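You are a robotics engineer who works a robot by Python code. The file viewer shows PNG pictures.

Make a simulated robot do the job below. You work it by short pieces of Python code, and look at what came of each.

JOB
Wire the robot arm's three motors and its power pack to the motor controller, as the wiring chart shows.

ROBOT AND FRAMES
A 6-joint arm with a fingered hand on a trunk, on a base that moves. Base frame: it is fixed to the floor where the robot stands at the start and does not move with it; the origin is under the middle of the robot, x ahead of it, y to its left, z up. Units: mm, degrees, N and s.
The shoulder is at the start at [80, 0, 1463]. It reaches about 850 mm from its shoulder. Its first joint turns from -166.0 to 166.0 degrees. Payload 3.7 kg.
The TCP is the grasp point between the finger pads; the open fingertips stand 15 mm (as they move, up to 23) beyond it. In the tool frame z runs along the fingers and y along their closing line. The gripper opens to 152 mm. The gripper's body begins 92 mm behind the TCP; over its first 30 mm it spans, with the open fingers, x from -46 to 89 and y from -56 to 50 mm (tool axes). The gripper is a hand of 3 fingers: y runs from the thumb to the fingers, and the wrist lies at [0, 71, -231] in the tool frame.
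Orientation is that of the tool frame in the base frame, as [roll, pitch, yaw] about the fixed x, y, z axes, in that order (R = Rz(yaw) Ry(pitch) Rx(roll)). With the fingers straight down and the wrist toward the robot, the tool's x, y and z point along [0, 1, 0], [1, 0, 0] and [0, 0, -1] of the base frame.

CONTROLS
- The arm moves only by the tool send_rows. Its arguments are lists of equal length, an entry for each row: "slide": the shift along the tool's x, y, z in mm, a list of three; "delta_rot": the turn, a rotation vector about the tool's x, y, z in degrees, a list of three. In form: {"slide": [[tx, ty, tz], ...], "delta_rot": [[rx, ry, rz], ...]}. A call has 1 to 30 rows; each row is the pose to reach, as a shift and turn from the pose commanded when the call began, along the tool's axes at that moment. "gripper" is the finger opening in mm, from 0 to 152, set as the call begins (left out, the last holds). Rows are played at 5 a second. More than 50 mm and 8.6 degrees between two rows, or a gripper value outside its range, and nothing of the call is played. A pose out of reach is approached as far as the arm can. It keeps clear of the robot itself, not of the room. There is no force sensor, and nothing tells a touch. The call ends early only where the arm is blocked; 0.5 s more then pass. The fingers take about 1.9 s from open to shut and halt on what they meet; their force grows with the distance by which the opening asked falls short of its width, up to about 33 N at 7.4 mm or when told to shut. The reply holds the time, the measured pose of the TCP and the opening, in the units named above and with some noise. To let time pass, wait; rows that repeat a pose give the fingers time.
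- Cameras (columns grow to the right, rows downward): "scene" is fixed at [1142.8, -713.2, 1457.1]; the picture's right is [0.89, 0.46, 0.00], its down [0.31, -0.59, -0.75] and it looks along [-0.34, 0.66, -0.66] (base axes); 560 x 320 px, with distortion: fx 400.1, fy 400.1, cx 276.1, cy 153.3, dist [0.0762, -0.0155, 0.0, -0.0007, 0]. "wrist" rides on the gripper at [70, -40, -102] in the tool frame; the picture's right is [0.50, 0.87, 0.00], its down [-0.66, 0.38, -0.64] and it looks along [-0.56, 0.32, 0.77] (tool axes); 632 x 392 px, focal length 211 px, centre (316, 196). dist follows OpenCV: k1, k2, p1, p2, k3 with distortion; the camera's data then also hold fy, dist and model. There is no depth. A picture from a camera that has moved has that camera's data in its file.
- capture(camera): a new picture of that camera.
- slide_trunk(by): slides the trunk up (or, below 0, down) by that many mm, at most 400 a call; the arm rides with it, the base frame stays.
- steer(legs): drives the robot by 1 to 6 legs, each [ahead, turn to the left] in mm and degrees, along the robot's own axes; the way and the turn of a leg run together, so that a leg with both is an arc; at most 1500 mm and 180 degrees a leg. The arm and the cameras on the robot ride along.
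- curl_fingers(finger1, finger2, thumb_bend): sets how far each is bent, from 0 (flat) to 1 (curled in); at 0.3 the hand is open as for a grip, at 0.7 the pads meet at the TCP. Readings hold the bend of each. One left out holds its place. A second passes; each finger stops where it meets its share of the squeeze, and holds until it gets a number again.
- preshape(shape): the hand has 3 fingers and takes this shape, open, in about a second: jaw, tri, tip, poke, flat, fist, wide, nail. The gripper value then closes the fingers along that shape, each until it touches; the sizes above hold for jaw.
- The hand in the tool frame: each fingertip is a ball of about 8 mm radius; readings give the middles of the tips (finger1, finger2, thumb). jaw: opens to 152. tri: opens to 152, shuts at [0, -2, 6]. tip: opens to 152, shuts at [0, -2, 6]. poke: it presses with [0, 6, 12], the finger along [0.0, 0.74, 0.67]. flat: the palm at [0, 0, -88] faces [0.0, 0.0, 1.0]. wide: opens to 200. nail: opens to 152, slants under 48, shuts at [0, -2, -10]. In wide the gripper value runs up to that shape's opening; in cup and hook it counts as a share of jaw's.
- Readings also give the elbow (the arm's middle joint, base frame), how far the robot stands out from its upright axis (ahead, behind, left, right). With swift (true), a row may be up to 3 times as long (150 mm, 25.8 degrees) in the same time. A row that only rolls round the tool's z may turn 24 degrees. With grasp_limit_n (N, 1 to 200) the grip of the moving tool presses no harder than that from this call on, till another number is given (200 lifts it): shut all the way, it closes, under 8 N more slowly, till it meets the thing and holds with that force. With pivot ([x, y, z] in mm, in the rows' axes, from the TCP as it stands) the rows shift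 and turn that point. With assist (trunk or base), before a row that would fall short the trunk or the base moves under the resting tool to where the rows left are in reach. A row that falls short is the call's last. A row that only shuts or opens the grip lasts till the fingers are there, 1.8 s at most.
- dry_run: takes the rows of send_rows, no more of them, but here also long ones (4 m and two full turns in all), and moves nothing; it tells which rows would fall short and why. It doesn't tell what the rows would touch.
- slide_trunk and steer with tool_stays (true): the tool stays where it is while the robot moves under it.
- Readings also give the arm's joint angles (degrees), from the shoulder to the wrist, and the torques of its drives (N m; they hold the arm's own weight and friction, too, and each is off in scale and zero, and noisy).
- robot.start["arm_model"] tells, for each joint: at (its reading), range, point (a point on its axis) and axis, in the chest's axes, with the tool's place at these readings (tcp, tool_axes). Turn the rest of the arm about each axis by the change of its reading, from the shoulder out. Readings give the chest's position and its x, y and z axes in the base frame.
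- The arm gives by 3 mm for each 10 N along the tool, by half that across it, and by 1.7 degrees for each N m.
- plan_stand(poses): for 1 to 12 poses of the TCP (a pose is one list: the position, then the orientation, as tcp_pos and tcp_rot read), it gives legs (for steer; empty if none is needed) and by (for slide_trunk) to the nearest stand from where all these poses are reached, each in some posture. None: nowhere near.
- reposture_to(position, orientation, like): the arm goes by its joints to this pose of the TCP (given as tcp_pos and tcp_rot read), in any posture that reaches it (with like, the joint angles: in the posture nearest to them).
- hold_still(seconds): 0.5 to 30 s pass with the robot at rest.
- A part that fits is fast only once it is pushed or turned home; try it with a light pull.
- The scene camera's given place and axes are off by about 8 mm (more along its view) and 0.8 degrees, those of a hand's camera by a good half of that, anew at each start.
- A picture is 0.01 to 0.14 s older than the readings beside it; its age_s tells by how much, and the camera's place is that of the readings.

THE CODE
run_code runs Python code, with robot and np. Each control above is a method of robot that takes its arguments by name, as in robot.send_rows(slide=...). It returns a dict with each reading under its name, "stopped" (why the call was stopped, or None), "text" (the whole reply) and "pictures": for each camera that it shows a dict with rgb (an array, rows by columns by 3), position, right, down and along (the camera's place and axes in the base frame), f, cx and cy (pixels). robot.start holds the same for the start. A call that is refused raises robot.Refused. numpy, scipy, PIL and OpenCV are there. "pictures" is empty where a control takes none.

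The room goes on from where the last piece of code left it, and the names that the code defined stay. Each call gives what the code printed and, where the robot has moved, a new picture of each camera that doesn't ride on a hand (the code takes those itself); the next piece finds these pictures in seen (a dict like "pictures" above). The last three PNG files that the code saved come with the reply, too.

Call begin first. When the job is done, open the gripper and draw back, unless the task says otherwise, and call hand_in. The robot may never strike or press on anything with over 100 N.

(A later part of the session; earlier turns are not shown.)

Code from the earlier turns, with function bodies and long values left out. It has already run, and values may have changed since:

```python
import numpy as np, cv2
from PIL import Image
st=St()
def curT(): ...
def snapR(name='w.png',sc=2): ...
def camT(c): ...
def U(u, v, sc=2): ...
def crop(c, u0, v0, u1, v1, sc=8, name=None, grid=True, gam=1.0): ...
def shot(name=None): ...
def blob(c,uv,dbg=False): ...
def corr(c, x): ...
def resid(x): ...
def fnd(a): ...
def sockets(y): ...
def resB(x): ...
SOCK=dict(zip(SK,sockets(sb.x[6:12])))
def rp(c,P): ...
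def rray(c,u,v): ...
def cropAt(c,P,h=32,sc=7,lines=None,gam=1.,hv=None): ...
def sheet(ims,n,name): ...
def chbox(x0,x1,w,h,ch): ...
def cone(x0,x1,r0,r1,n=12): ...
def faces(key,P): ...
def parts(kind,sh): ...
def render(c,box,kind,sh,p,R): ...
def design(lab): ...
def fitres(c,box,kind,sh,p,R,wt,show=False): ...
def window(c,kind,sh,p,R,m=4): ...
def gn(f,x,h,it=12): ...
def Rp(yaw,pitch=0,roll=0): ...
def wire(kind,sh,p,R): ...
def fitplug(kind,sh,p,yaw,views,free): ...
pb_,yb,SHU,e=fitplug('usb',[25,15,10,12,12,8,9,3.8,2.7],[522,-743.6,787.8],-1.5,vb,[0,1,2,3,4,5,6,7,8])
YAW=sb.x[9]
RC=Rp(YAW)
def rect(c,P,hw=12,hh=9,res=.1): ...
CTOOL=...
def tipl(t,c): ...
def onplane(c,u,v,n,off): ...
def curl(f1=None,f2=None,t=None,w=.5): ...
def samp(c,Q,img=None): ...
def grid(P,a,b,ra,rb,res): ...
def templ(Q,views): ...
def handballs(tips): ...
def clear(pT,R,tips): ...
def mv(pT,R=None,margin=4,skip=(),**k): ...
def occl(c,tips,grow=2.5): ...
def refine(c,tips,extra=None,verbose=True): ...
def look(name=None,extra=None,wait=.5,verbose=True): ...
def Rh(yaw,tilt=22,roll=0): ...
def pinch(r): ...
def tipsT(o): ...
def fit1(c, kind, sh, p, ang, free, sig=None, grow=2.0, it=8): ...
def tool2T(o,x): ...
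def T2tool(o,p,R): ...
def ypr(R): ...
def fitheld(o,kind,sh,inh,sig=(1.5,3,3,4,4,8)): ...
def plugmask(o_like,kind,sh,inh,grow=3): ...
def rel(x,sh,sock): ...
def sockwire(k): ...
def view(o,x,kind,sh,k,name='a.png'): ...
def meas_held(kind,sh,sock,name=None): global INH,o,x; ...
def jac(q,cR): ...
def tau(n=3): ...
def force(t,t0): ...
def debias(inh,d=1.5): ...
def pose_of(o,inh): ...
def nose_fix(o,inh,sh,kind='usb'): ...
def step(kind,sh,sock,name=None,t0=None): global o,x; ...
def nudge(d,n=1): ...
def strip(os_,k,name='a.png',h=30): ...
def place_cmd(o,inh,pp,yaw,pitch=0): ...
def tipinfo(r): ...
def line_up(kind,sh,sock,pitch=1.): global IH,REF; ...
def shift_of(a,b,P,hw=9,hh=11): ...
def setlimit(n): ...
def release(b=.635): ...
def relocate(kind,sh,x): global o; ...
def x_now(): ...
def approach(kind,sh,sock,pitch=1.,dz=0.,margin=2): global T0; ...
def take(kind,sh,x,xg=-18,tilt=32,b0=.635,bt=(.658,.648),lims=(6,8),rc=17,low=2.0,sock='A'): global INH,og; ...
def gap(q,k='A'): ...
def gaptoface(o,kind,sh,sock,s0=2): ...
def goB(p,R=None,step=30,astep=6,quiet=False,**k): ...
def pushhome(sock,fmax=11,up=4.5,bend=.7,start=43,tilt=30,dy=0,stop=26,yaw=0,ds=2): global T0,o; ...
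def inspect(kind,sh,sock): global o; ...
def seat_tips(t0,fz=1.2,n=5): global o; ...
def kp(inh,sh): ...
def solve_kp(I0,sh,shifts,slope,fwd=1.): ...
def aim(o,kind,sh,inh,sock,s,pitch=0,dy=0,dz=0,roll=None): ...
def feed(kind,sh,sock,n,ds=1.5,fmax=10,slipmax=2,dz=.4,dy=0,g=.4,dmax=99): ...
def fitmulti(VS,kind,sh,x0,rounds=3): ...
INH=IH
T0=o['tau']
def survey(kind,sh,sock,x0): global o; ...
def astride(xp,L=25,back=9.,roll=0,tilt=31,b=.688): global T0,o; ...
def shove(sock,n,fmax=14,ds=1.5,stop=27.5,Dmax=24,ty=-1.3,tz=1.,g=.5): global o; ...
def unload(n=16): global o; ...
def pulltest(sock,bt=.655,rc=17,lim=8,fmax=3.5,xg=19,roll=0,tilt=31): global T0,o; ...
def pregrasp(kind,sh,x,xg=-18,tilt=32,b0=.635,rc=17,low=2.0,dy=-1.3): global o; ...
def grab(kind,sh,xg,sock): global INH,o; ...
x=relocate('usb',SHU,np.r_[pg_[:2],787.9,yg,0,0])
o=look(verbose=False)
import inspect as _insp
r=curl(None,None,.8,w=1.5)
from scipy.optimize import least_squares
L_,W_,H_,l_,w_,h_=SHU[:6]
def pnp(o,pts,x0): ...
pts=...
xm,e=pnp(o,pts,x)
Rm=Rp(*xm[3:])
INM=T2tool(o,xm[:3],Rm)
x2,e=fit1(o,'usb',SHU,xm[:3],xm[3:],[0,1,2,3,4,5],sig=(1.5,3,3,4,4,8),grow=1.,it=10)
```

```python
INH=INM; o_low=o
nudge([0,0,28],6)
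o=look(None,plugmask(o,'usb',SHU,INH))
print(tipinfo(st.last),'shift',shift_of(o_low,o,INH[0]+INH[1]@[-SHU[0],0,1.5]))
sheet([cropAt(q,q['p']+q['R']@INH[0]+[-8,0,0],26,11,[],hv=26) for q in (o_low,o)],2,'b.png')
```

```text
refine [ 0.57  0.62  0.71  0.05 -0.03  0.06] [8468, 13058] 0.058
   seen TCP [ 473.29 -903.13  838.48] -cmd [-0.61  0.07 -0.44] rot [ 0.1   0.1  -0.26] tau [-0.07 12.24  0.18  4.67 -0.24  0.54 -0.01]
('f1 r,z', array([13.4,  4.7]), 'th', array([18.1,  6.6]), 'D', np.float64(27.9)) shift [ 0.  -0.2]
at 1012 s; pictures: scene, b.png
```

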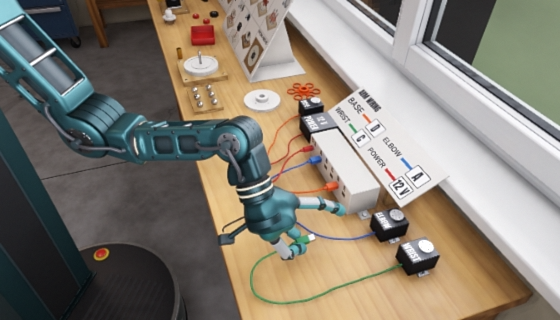

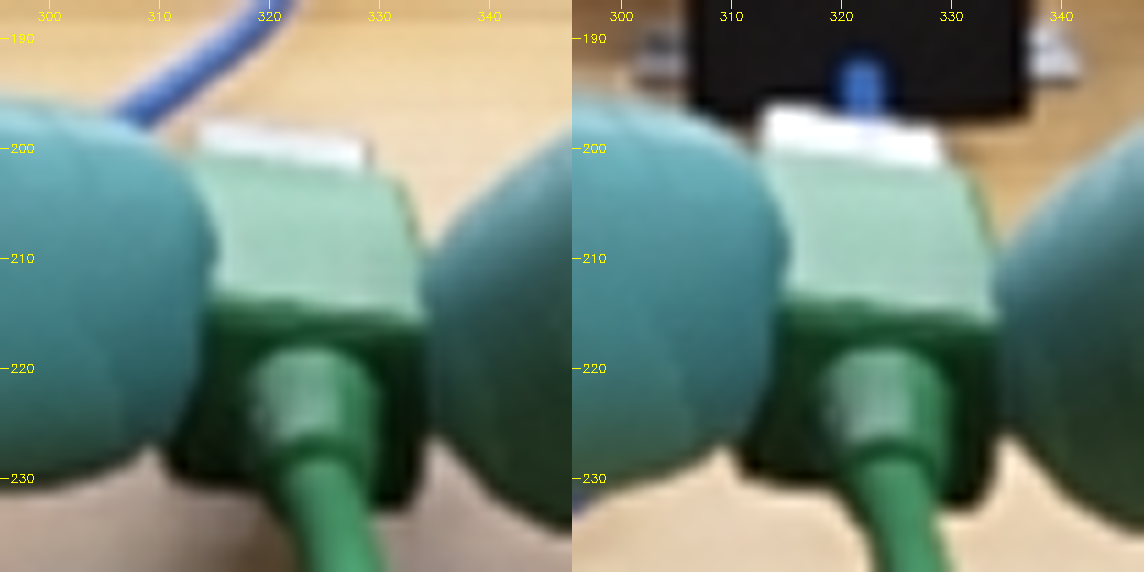

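```python
mv([485,-885,872],quiet=True,step=8);mv([500,-825,878],quiet=True,step=8)
o=look(None,plugmask(o,'usb',SHU,INH),verbose=False);s1=shift_of(o_low,o,INH[0]+INH[1]@[-SHU[0],0,1.5]);print(tipinfo(st.last),'shift',s1)
if np.linalg.norm(s1)<1.5:
    mv([512,-765,872],quiet=True,step=8)
o=look('a.png',plugmask(o,'usb',SHU,INH));print(tipinfo(st.last),'shift',shift_of(o_low,o,INH[0]+INH[1]@[-SHU[0],0,1.5]))
sheet([cropAt(q,q['p']+q['R']@INH[0]+[-8,0,0],26,11,[],hv=26) for q in (o_low,o)],2,'b.png')
```

```text
('f1 r,z', array([13.4,  4.7]), 'th', array([18.1,  6.6]), 'D', np.float64(27.9)) shift [0.2 0. ]
   refine [-0.27 -0.21 -0.02 -0.02 -0.03  0.03] [1586, 20977] 0.047
   seen TCP [ 512.34 -764.48  871.54] -cmd [ 0.34  0.52 -0.46] rot [-0.04  0.13 -0.26] tau [ 0.07 11.19  0.3   4.59 -0.36  0.41 -0.05]
('f1 r,z', array([13.4,  4.7]), 'th', array([18.1,  6.6]), 'D', np.float64(27.9)) shift [0.2 0. ]
at 1018 s; pictures: scene, a.png, b.png
```

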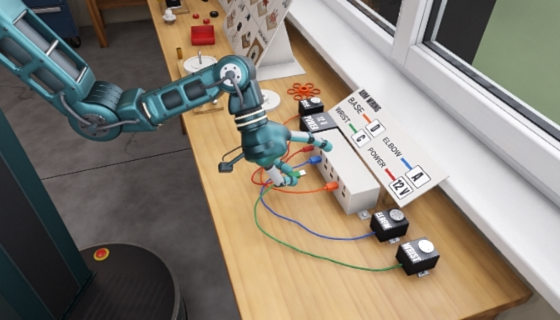

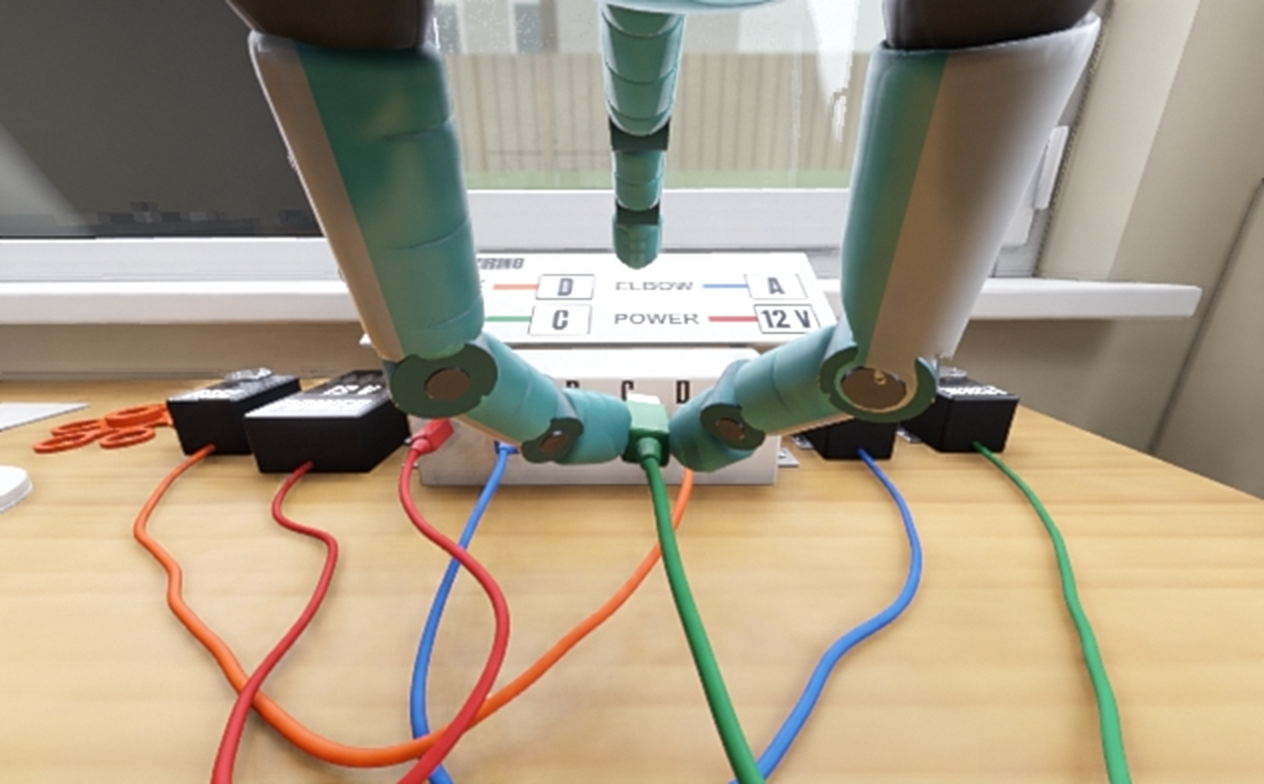

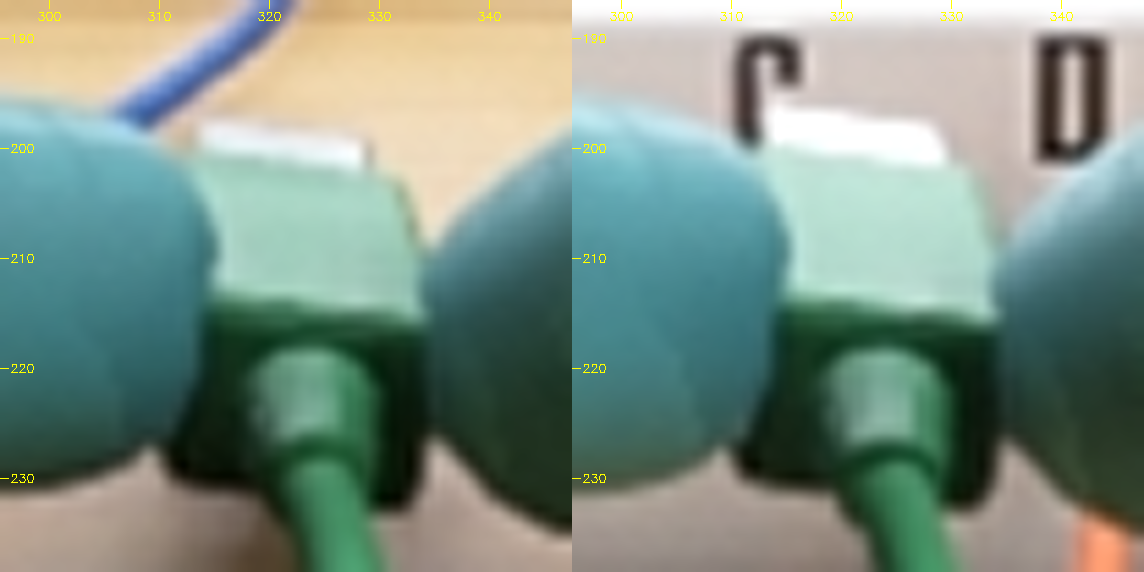

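```python
INH=T2tool(o_low,(xm[:3]+x2[:3])/2-[.8,0,-.3],Rp(-.3,-.6,7.3))
p,R=aim(o,'usb',SHU,INH,'C',58,pitch=.5,dz=2);print(p,{k:round(v,1) for k,v in clear(p,R,st.last['fingertips']).items() if v<20})
mv(p,R,step=8,astep=3,quiet=True)
o=look('a.png',plugmask(o,'usb',SHU,INH));print(tipinfo(st.last),'shift',shift_of(o_low,o,INH[0]+INH[1]@[-SHU[0],0,1.5]))
xx=pose_of(o,INH);rel(xx,SHU,'C')
x3,e=fit1(o,'usb',SHU,xx[:3],xx[3:],[0,1,2,3,4,5],sig=(1.5,3,3,4,4,8),grow=1.,it=10);print(x3,e,(tipsT(o)[[0,2]]-x3[:3])@Rp(*x3[3:]))
sheet([cropAt(o,xx[:3]+[-4,0,3],26,11,wire('usb',SHU,*tool2T(o,INH)),hv=32),cropAt(o,xx[:3]+[-4,0,3],26,11,[],hv=32)],2,'b.png')
```

```text
[ 522.25 -757.14  837.83] {}
   refine [ 0.59  1.02  0.25  0.   -0.05 -0.02] [12409, 19701] 0.087
   seen TCP [ 521.78 -756.81  837.89] -cmd [-0.47  0.34  0.07] rot [0.11 0.12 0.12] tau [ 0.38 10.72  0.3   4.8  -0.49  0.42  0.  ]
('f1 r,z', array([13.4,  4.7]), 'th', array([18.1,  6.6]), 'D', np.float64(27.9)) shift [ 0.2 -0.2]
   tip vs socket (in, left, up) [-58.79   0.02   2.53] ypr [0.38 0.51 0.16]
[ 536.05 -757.97  826.54    1.      1.39    2.36] 7.879434343947524 [[-16.3   12.52   2.5 ]
 [-18.76 -15.18   4.09]]
at 1020 s; pictures: scene, a.png, b.png
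```

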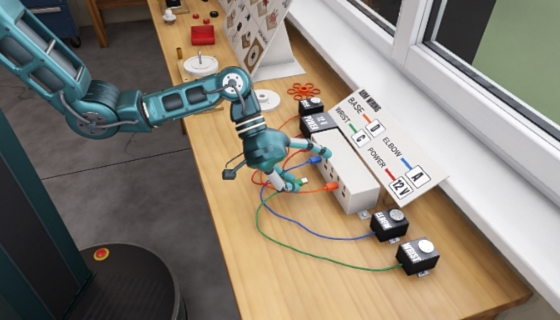

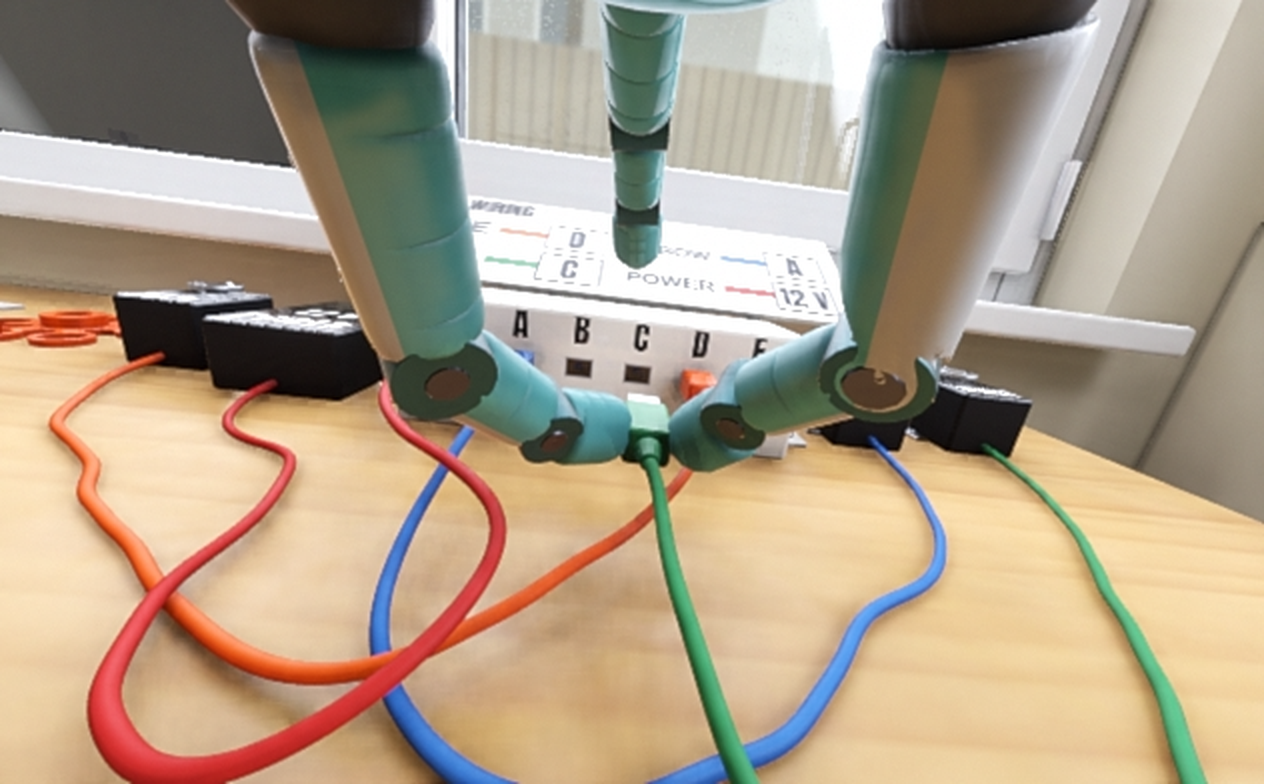

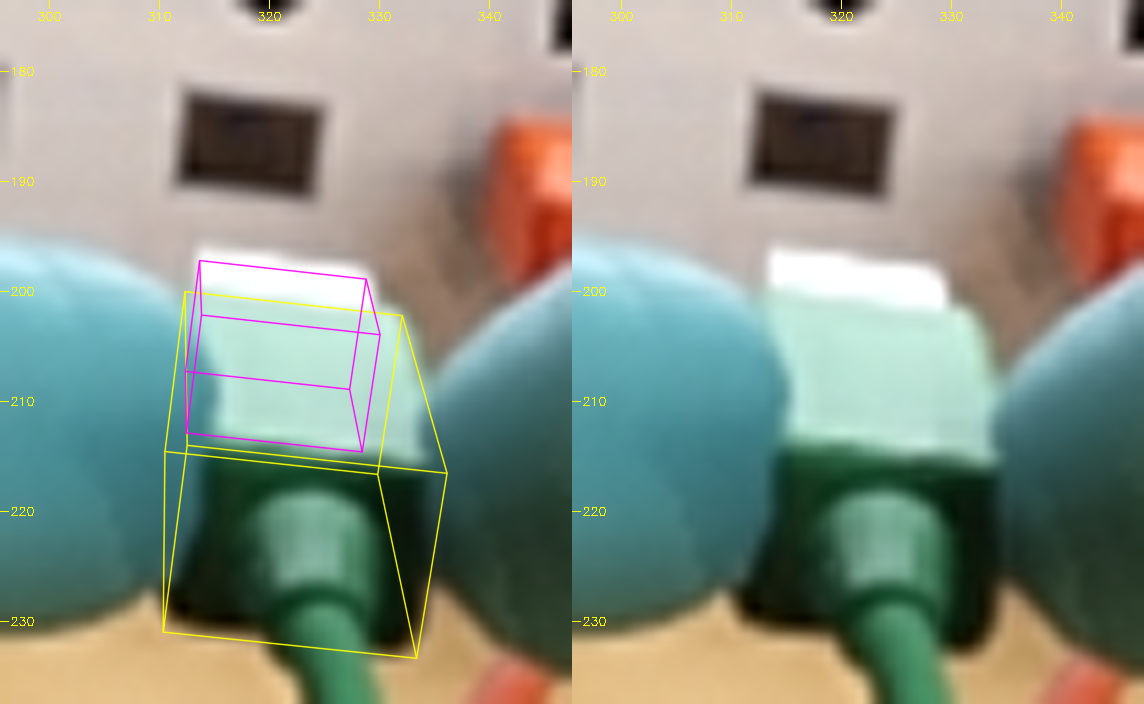

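```python
REF=o
IH=debias(INH,-1.0)
IH,tp=nose_fix(REF,IH,SHU);print(tp)
d=approach('usb',SHU,'C',pitch=1.,dz=.2)
print('shift',shift_of(REF,o,IH[0]+IH[1]@[-SHU[0],0,1.5]),gap(o,'C'))
sheet([cropAt(o,x[:3]+[-2,0,3],34,8,wire('usb',SHU,*tool2T(o,IH)),hv=32),cropAt(o,x[:3]+[-2,0,3],34,8,[],hv=32)],2,'b.png')
Image.fromarray(o['rgb'][::-1,::-1]).resize((1264,784),Image.LANCZOS).save('a.png')
```

```text
nose edges L,R,T [[0.2, 7.79], [-0.28, 12.72], [0.82, 8.44]]
0.8196110993805142
{}
tip(in,left,up) [-13.68   0.17  -0.19] ypr [-0.2   1.02 -0.01] seen-cmd [-0.14  0.6  -0.33] F None tips [ 11.3   7.2   4.7  -0.2 -18.1   6.6]
tip(in,left,up) [-6.34 -0.79  0.3 ] ypr [-0.22  1.02  0.03] seen-cmd [ 0.51 -0.2  -0.23] F None tips [ 11.3   7.2   4.7  -0.2 -18.1   6.6]
tip(in,left,up) [-4.64 -0.1   0.22] ypr [-0.21  1.01 -0.01] seen-cmd [-0.14 -0.28 -0.2 ] F [-0.11  0.05  0.08] tips [ 11.3   7.2   4.7  -0.2 -18.1   6.6]
shift [0. 0.] (np.float64(1.0961951923189512), np.float64(4.149999999999931))
at 1027 s; pictures: scene, b.png, a.png
```

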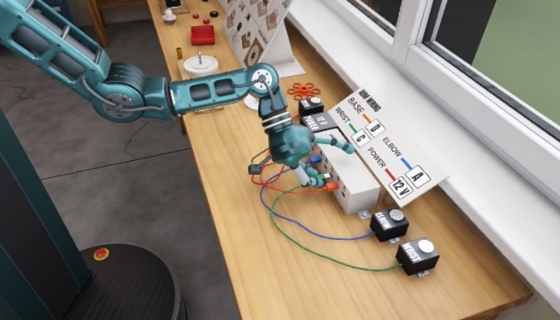

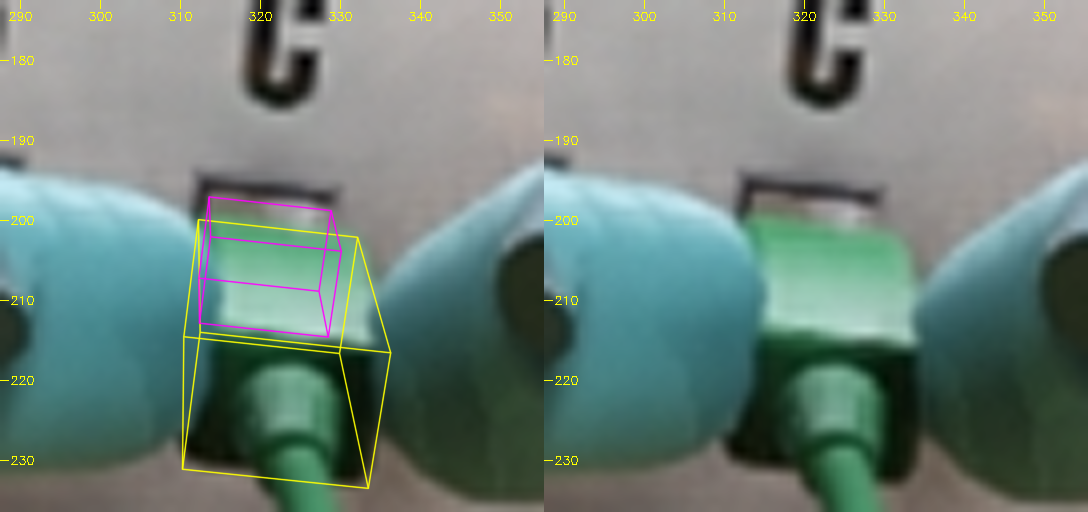

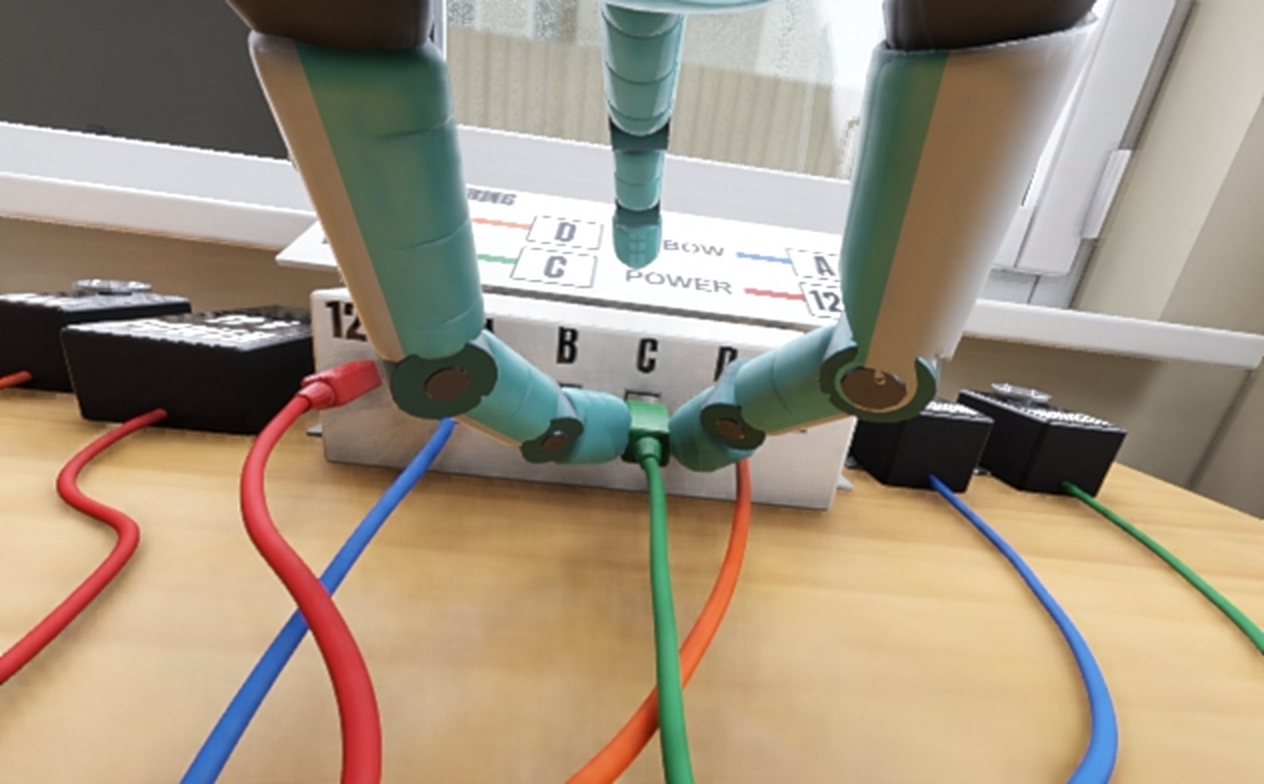

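```python
Ls=feed('usb',SHU,'C',5,ds=1.3,dz=.2,slipmax=.9,dmax=7,fmax=5,g=.3)
print([np.round(gap(q,'C'),2) for q in Ls])
strip(Ls[-4:],'C','b.png',h=24)
```

```text
d [-3.   0.5 -0.2] F [ 0.1 -0.1 -0.2] shift [0. 0.]
  d [-1.9  0.2  0.7] F [ 0.1 -0.  -0.1] shift [0. 0.]
  d [-0.9 -0.1  0.6] F [-0.1  0.1  0.2] shift [0. 0.]
  d [ 0.8 -0.7  0.5] F [-0.2 -0.  -0.6] shift [0. 0.]
  d [2.2 0.5 0.6] F [-2.3 -0.2  0.4] shift [0. 0.]
[array([1.04, 4.15]), array([0.33, 5.2 ]), array([0.19, 2.05]), array([0.57, 4.35]), array([0.61, 4.25])]
at 1035 s; pictures: scene, b.png
```

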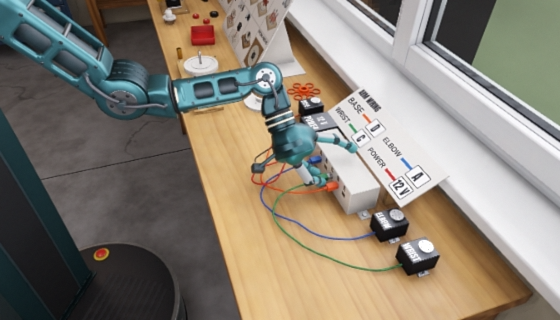

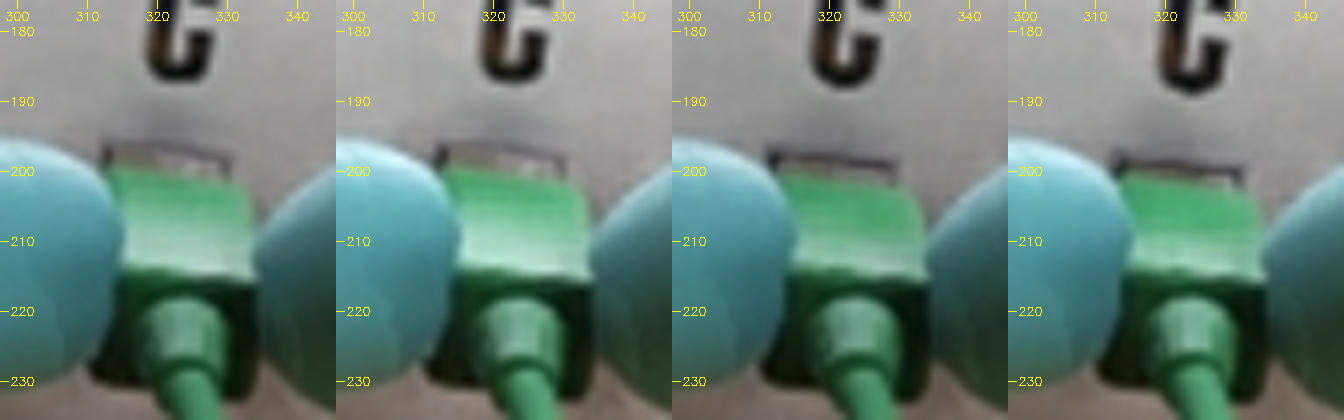

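```python
Ls2=feed('usb',SHU,'C',5,ds=1.3,dz=.4,slipmax=.9,dmax=7.5,fmax=6,g=.3)
strip(([Ls[-1]]+Ls2)[-4:],'C','b.png',h=24)
print(tipinfo(st.last))
Image.fromarray(o['rgb'][::-1,::-1]).resize((1264,784),Image.LANCZOS).save('a.png')
```

```text
d [ 3.2 -0.   1. ] F [-3. -0. -0.] shift [0. 0.]
  d [4.  0.  1.5] F [-3.9 -0.1 -0.1] shift [0.2 0. ]
  d [5.5 0.1 0.6] F [-2.9  0.4  0.5] shift [0. 0.]
  d [6.1 0.3 0. ] F [-3.9  0.   0.3] shift [0. 0.]
  d [7.  0.3 0.1] F [-4.6 -0.1  0.1] shift [0.  0.2]
('f1 r,z', array([13.4,  4.7]), 'th', array([18.1,  6.6]), 'D', np.float64(27.9))
at 1042 s; pictures: scene, b.png, a.png
```

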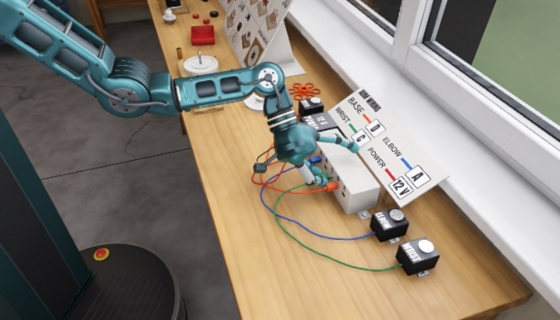

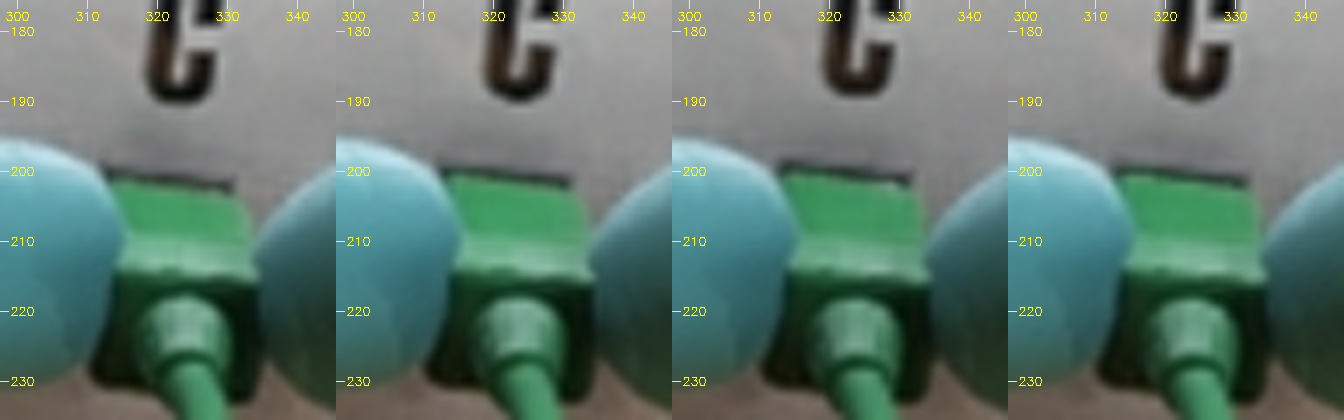

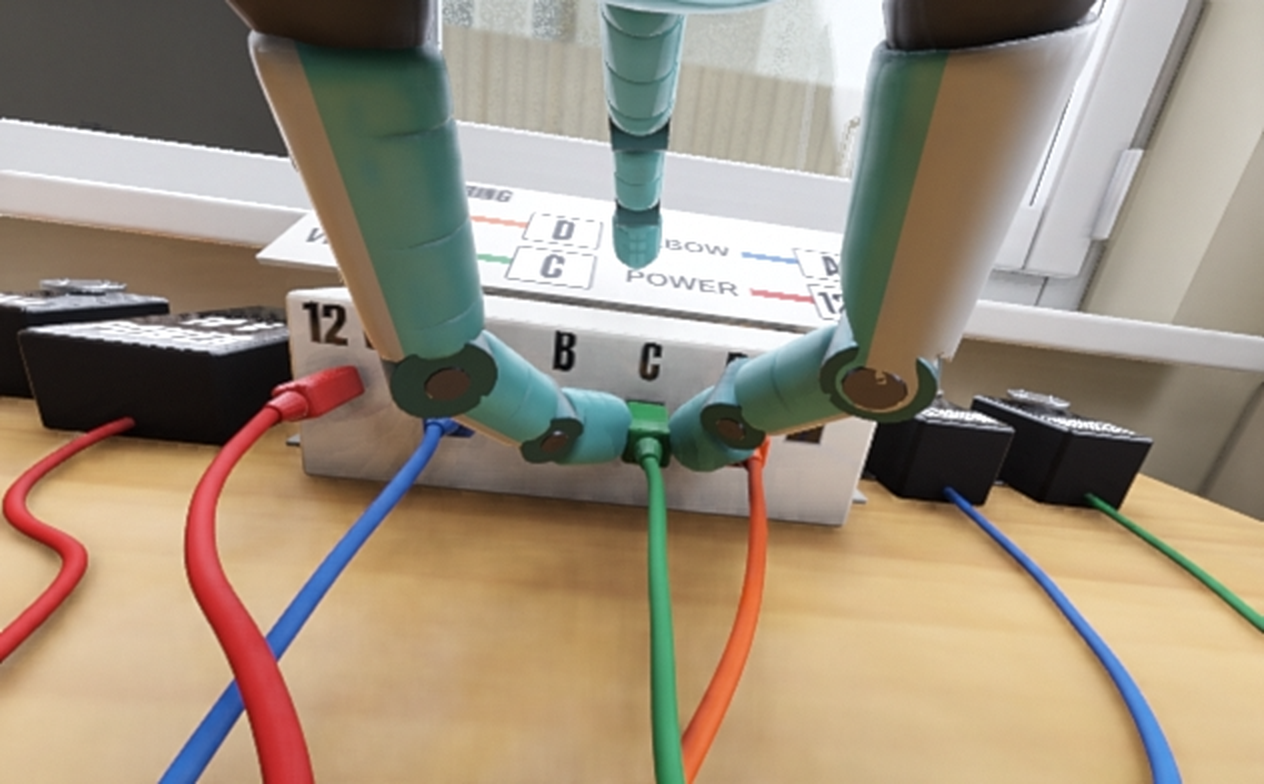

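```python
Ls3=feed('usb',SHU,'C',2,ds=1.2,dz=.4,slipmax=.7,dmax=9,fmax=5.5,g=.3)
unload(); release(.635); setlimit(200); nudge([-22,0,16],5); o=look(verbose=False)
Image.fromarray(o['rgb'][::-1,::-1]).resize((1264,784),Image.LANCZOS).save('b.png')
xp=survey('usb',SHU,'C',np.r_[SOCK['C']+[-4,0,0],YAW,1,0])
```

```text
d [7.3 0.2 0.4] F [-5.2 -0.1 -0.3] shift [0.  0.2]
  d [8.  0.1 0.3] F [-6.4  0.7  0.2] shift [0.  0.2]
  unloaded [ 0.7  0.2 -1.1]
{'thumb_bend': 0.635} [[11.3, 7.2, 4.7], [-74.8, 43.4, 5.0], [-0.1, -22.1, 5.7]] [0.68, 0.28, 0.63]
{'finger1': 0.635} [[19.1, 11.1, 4.7], [-74.8, 43.4, 5.0], [-0.4, -23.3, 6.1]] [0.63, 0.28, 0.62]
front [-6.53  0.35 -1.53] rear [-31.51   0.04  -0.4 ] [-0.51 -2.59  0.07] 8.0
at 1060 s; pictures: scene, b.png, a.png
```

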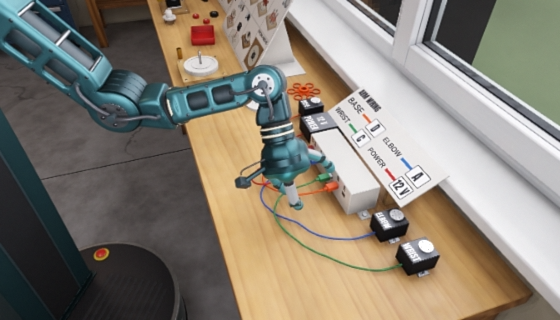

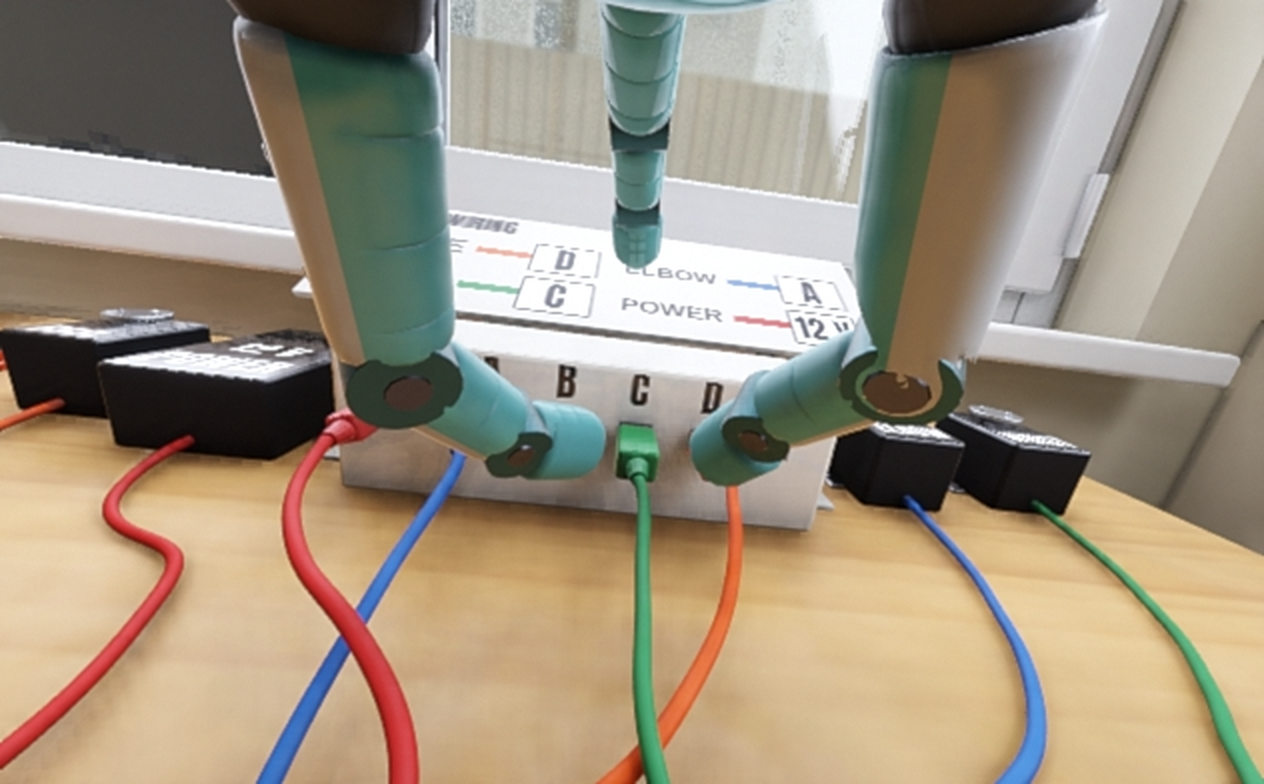

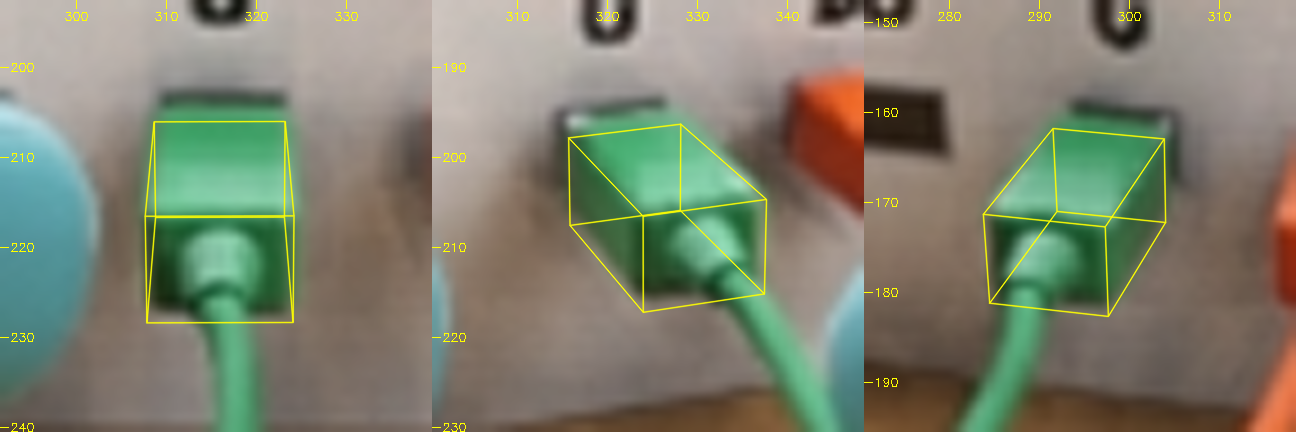

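```python
xq=np.r_[SOCK['C']+RC@[-6.2,.1,-.1],YAW,0,0]
o1,o2=astride(xq,L=25.2,back=9.5,b=.68)
setlimit(6); r=curl(.69,None,.69,w=1); o=look(verbose=False)
print((tipsT(o)[[0,2]]-SOCK['C'])@RC,tipinfo(r),force(tau(2),T0))
sheet([cropAt(q,SOCK['C']+RC@[-30,0,0],42,6,[],hv=36) for q in (o1,o)],2,'b.png')
Image.fromarray(o['rgb'][::-1,::-1]).resize((1264,784),Image.LANCZOS).save('a.png')
```

```text
{'finger1': 0.655, 'thumb_bend': 0.66} [[14.8, 8.7, 7.0], [-74.8, 43.4, 5.0], [0.3, -15.9, 6.4]] [0.65, 0.28, 0.66]
{'finger1': 0.68, 'thumb_bend': 0.68} [[11.5, 6.0, 5.1], [-74.8, 43.4, 5.0], [-0.2, -13.2, 5.9]] [0.68, 0.28, 0.67]
[[-11.62   9.84   0.75]
 [-10.84 -12.65   0.36]] [-0.25  0.1   0.41]
{'finger1': 0.69, 'thumb_bend': 0.69} [[8.6, 4.4, 5.8], [-74.8, 43.4, 5.0], [0.6, -10.8, 5.8]] [0.69, 0.28, 0.69]
[[-41.6    7.13   1.21]
 [-42.23 -10.04   0.9 ]] ('f1 r,z', array([9.6, 5.8]), 'th', array([10.8,  5.8]), 'D', np.float64(17.2)) [-1.28  0.49  0.53]
at 1075 s; pictures: scene, b.png, a.png
```

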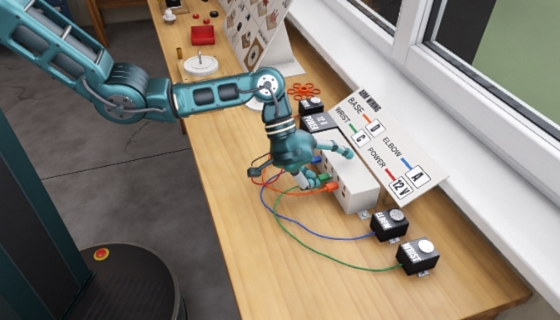

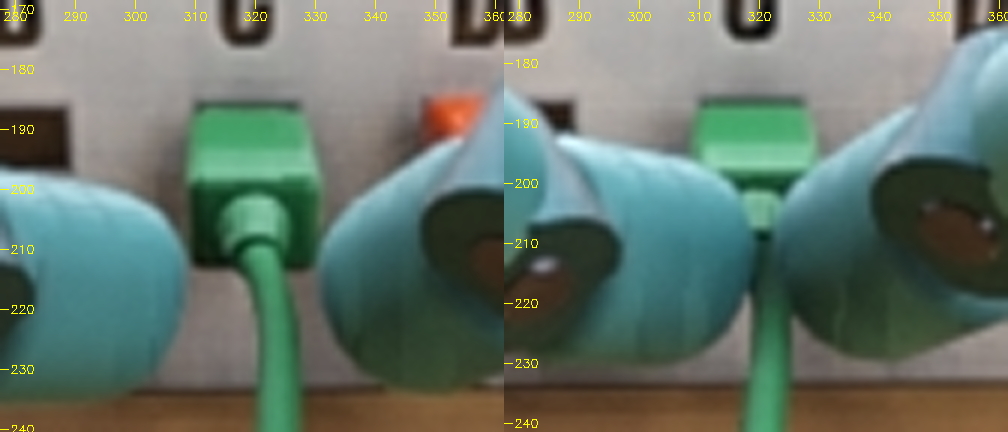

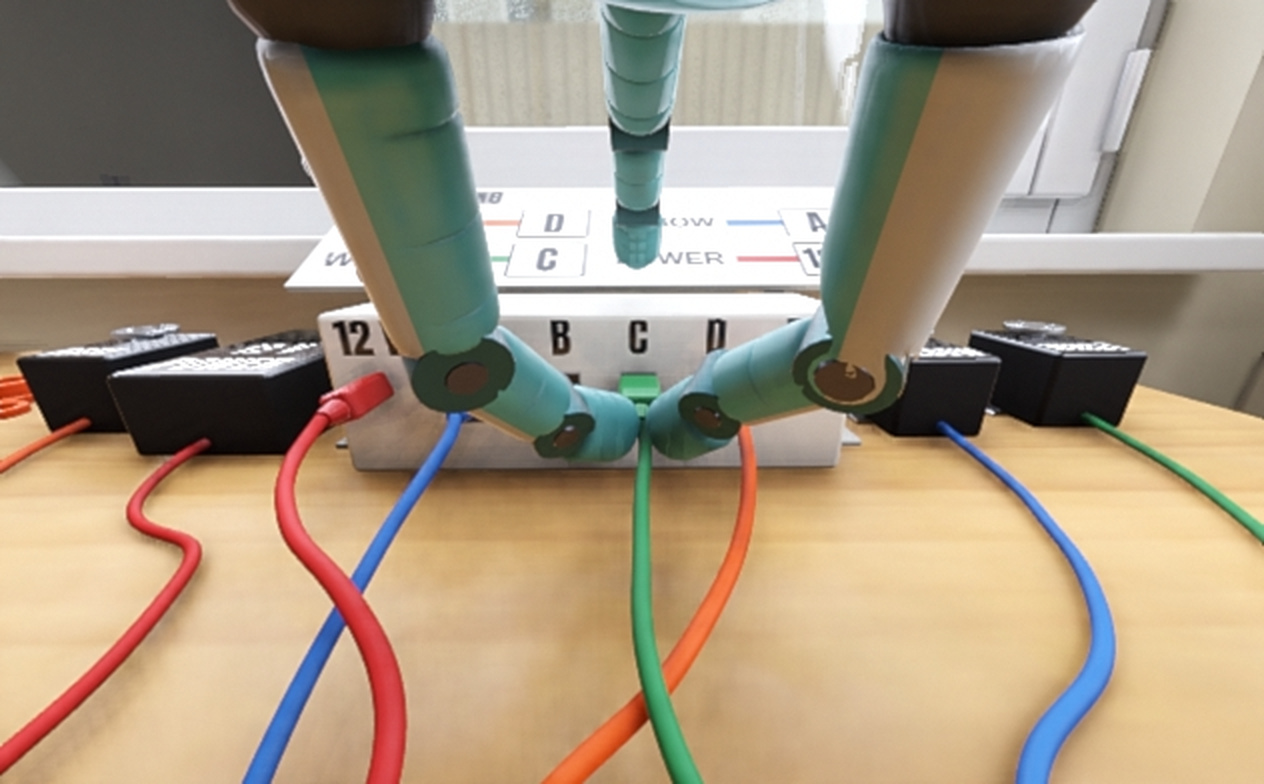

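```python
Lq=shove('C',16,fmax=14,ds=1.7,stop=28,Dmax=24.5,tz=.8,ty=-1.3)
idx=np.linspace(0,len(Lq)-1,4).astype(int)
sheet([cropAt(Lq[i],SOCK['C']+RC@[-24,0,2],26,6,[],hv=32) for i in idx],4,'b.png')
Image.fromarray(o['rgb'][::-1,::-1]).resize((1264,784),Image.LANCZOS).save('a.png')
```

```text
mid [-39.8  -0.7   0.8] D 18.4 tcp -37.9 F [-1.9  0.4  0.5]
  mid [-39.4  -1.    0.9] D 18.4 tcp -37.5 F [-2.   0.4  0.1]
  mid [-38.2  -0.7   1.2] D 18.4 tcp -36.3 F [-2.8  0.3  0.7]
  mid [-36.7  -0.4   0.6] D 18.6 tcp -35.5 F [-4.3  0.1  1.3]
  mid [-35.9  -1.    0.6] D 18.9 tcp -34.8 F [-5.7 -0.3  0.6]
  mid [-36.3  -1.7   0.8] D 18.6 tcp -34.2 F [-8.1  0.7  1.4]
  mid [-35.1  -1.9   0.8] D 19.5 tcp -33.3 F [-9.6 -0.1  0.1]
  mid [-34.5  -1.6   0.9] D 19.5 tcp -32.7 F [-11.1  -0.1   0.7]
  mid [-30.8  -1.4   0.9] D 19.5 tcp -29.0 F [-8.1  0.1  0.8]
  mid [-30.4  -1.3   1. ] D 19.5 tcp -28.6 F [-11.1  -0.    1.5]
  mid [-30.4  -1.3   0.3] D 19.7 tcp -28.3 F [-12.8   0.3   1.7]
  mid [-30.1  -1.7   0.3] D 19.7 tcp -28.0 F [-14.8   0.6   2.1]
at 1093 s; pictures: scene, b.png, a.png
```

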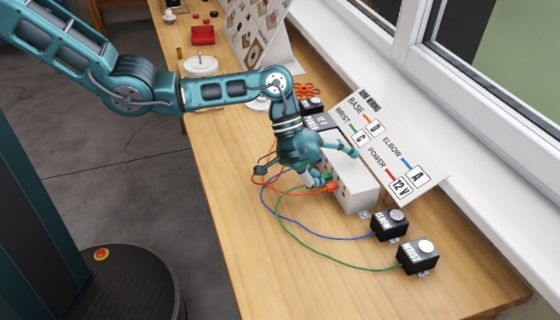

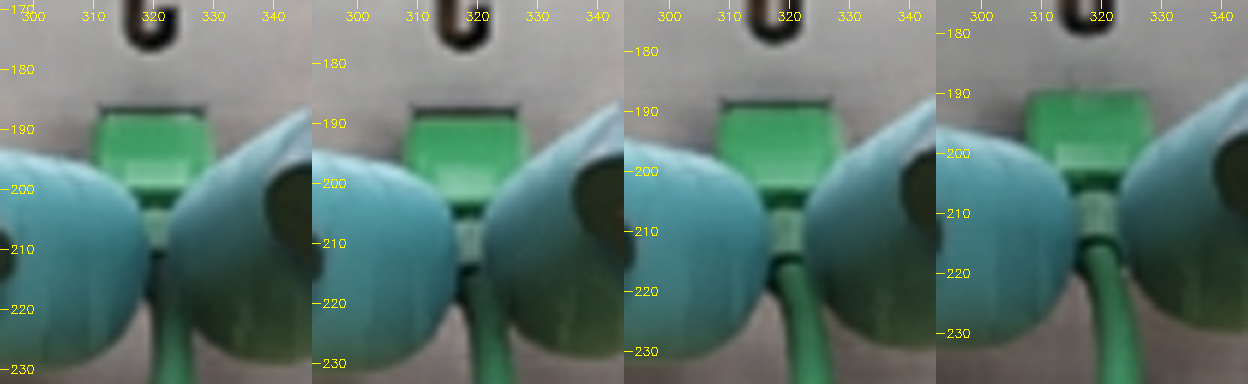

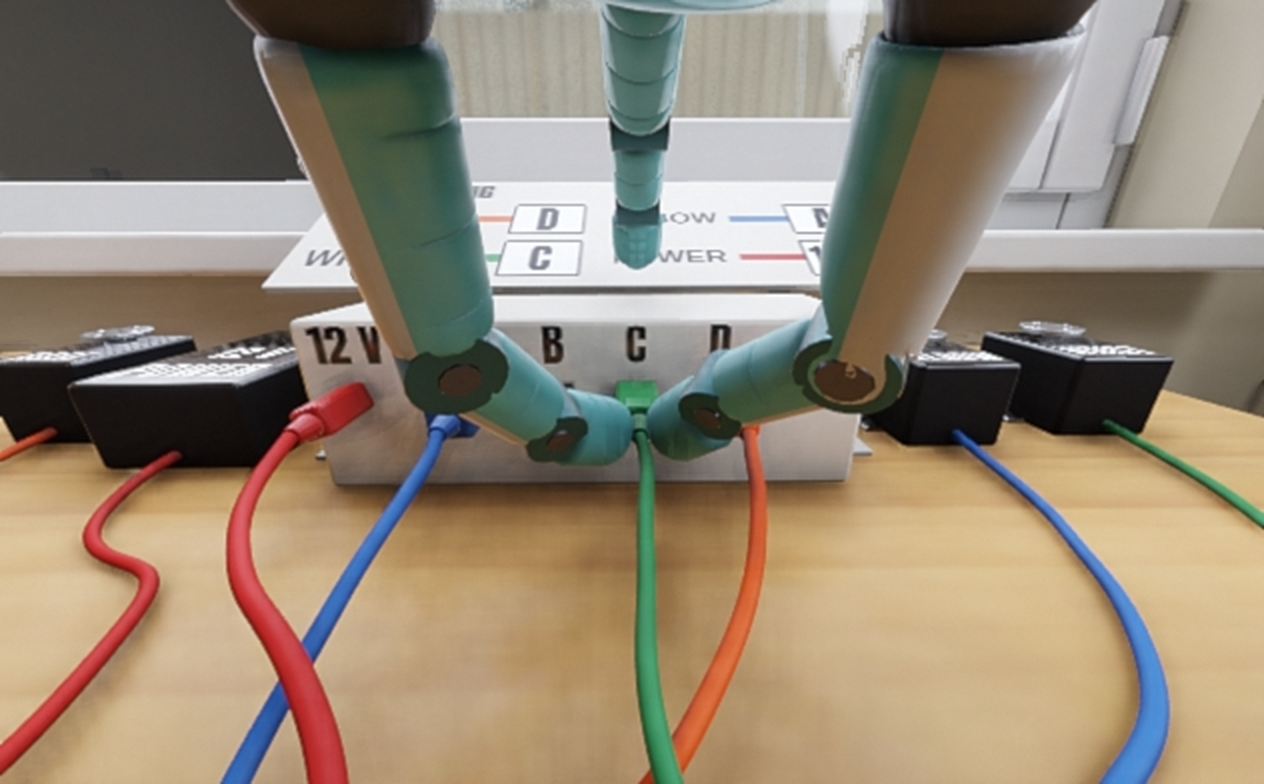

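```python
unload(); o=look(verbose=False); print((tipsT(o)[[0,2]]-SOCK['C'])@RC)
m=(tipsT(o)[[0,2]].mean(0)-SOCK['C'])@RC
nudge([0,-.7*(m[1]+1.0),-.7*(m[2]-.3)])
setlimit(8); r=curl(.73,None,.73,w=1.2); o=look(verbose=False); oa=o
print(tipinfo(r),(tipsT(o)[[0,2]]-SOCK['C'])@RC,force(tau(2),T0))
tot=0
for i in range(7):
    nudge([-1.1,0,0]);tot+=1.1;F=force(tau(2),T0);o=look(verbose=False,wait=0);t=(tipsT(o)[[0,2]]-SOCK['C'])@RC
    print('  pull',np.round(t.mean(0),1),'D %.1f'%np.linalg.norm(t[0]-t[1]),np.round(F,1))
    if F[0]>3.5 or np.linalg.norm(F[1:])>3:break
ob=o
sheet([cropAt(q,SOCK['C']+RC@[-24,0,2],30,8,[],hv=32) for q in (oa,ob)],2,'b.png')
```

```text
unloaded [-0.2 -0.2  1.2]
[[-33.14   8.55   0.51]
 [-32.71 -10.32   1.44]]
{'finger1': 0.73, 'thumb_bend': 0.73} [[10.4, 5.8, 6.3], [-74.8, 43.4, 5.0], [0.6, -7.2, 6.0]] [0.68, 0.28, 0.7]
('f1 r,z', array([11.9,  6.3]), 'th', array([7.2, 6. ]), 'D', np.float64(16.3)) [[-33.29   8.27   0.02]
 [-31.8   -7.9    1.32]] [-2.08 -1.1   0.27]
  pull [-32.7   0.2   0.8] D 16.3 [-0.7 -0.7 -0.2]
  pull [-33.6   0.8   1. ] D 16.3 [ 2.6 -1.   1. ]
  pull [-34.6   0.4   1.1] D 16.7 [ 2.8 -0.9  1.2]
  pull [-37.    1.1   1.1] D 13.2 [ 0.6 -1.   1.9]
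  pull [-37.7   1.1   1.8] D 12.9 [ 1.6 -1.5  1.4]
  pull [-38.5   0.7   2.8] D 9.7 [ 0.6 -0.1  1.4]
  pull [-38.5   0.7   2.5] D 11.6 [ 0.9 -0.2  0.6]
at 1115 s; pictures: scene, b.png
```

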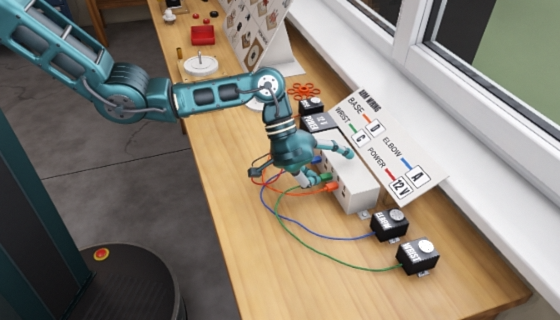

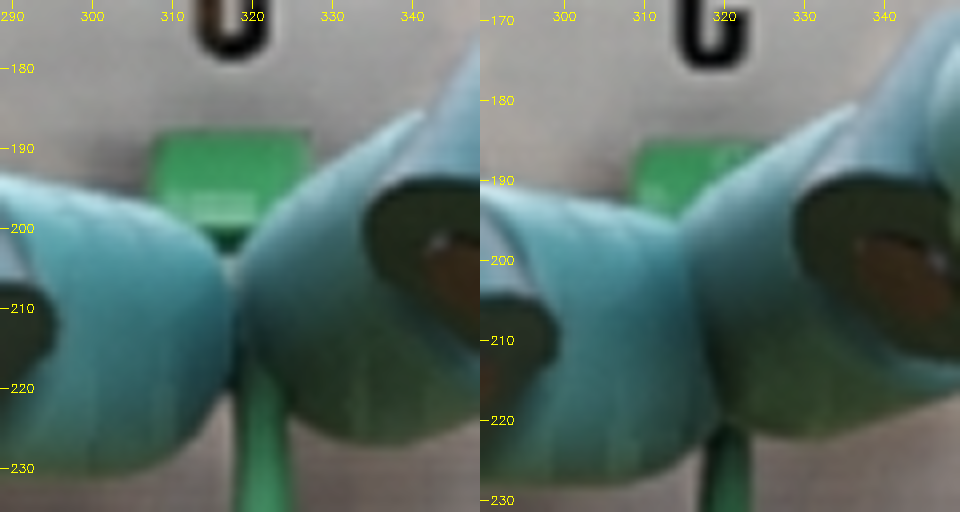

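```python
setlimit(200); release(.645); nudge([-8,0,18],5); o=look(verbose=False)
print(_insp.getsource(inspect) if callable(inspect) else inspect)
xs=survey('usb',SHU,'C',np.r_[SOCK['C']+[-1,0,0],YAW,0,0])
Image.fromarray(o['rgb'][::-1,::-1]).resize((1264,784),Image.LANCZOS).save('b.png')
```

```text
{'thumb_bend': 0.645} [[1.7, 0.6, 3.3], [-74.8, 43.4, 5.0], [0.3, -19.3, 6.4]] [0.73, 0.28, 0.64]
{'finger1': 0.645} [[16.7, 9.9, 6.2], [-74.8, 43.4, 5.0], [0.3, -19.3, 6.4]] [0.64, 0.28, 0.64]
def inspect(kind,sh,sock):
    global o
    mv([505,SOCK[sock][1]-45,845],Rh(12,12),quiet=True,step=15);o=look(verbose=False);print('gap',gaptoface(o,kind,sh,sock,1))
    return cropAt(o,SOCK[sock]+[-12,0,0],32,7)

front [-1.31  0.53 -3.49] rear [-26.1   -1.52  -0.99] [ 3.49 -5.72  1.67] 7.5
at 1125 s; pictures: scene, a.png, b.png
```

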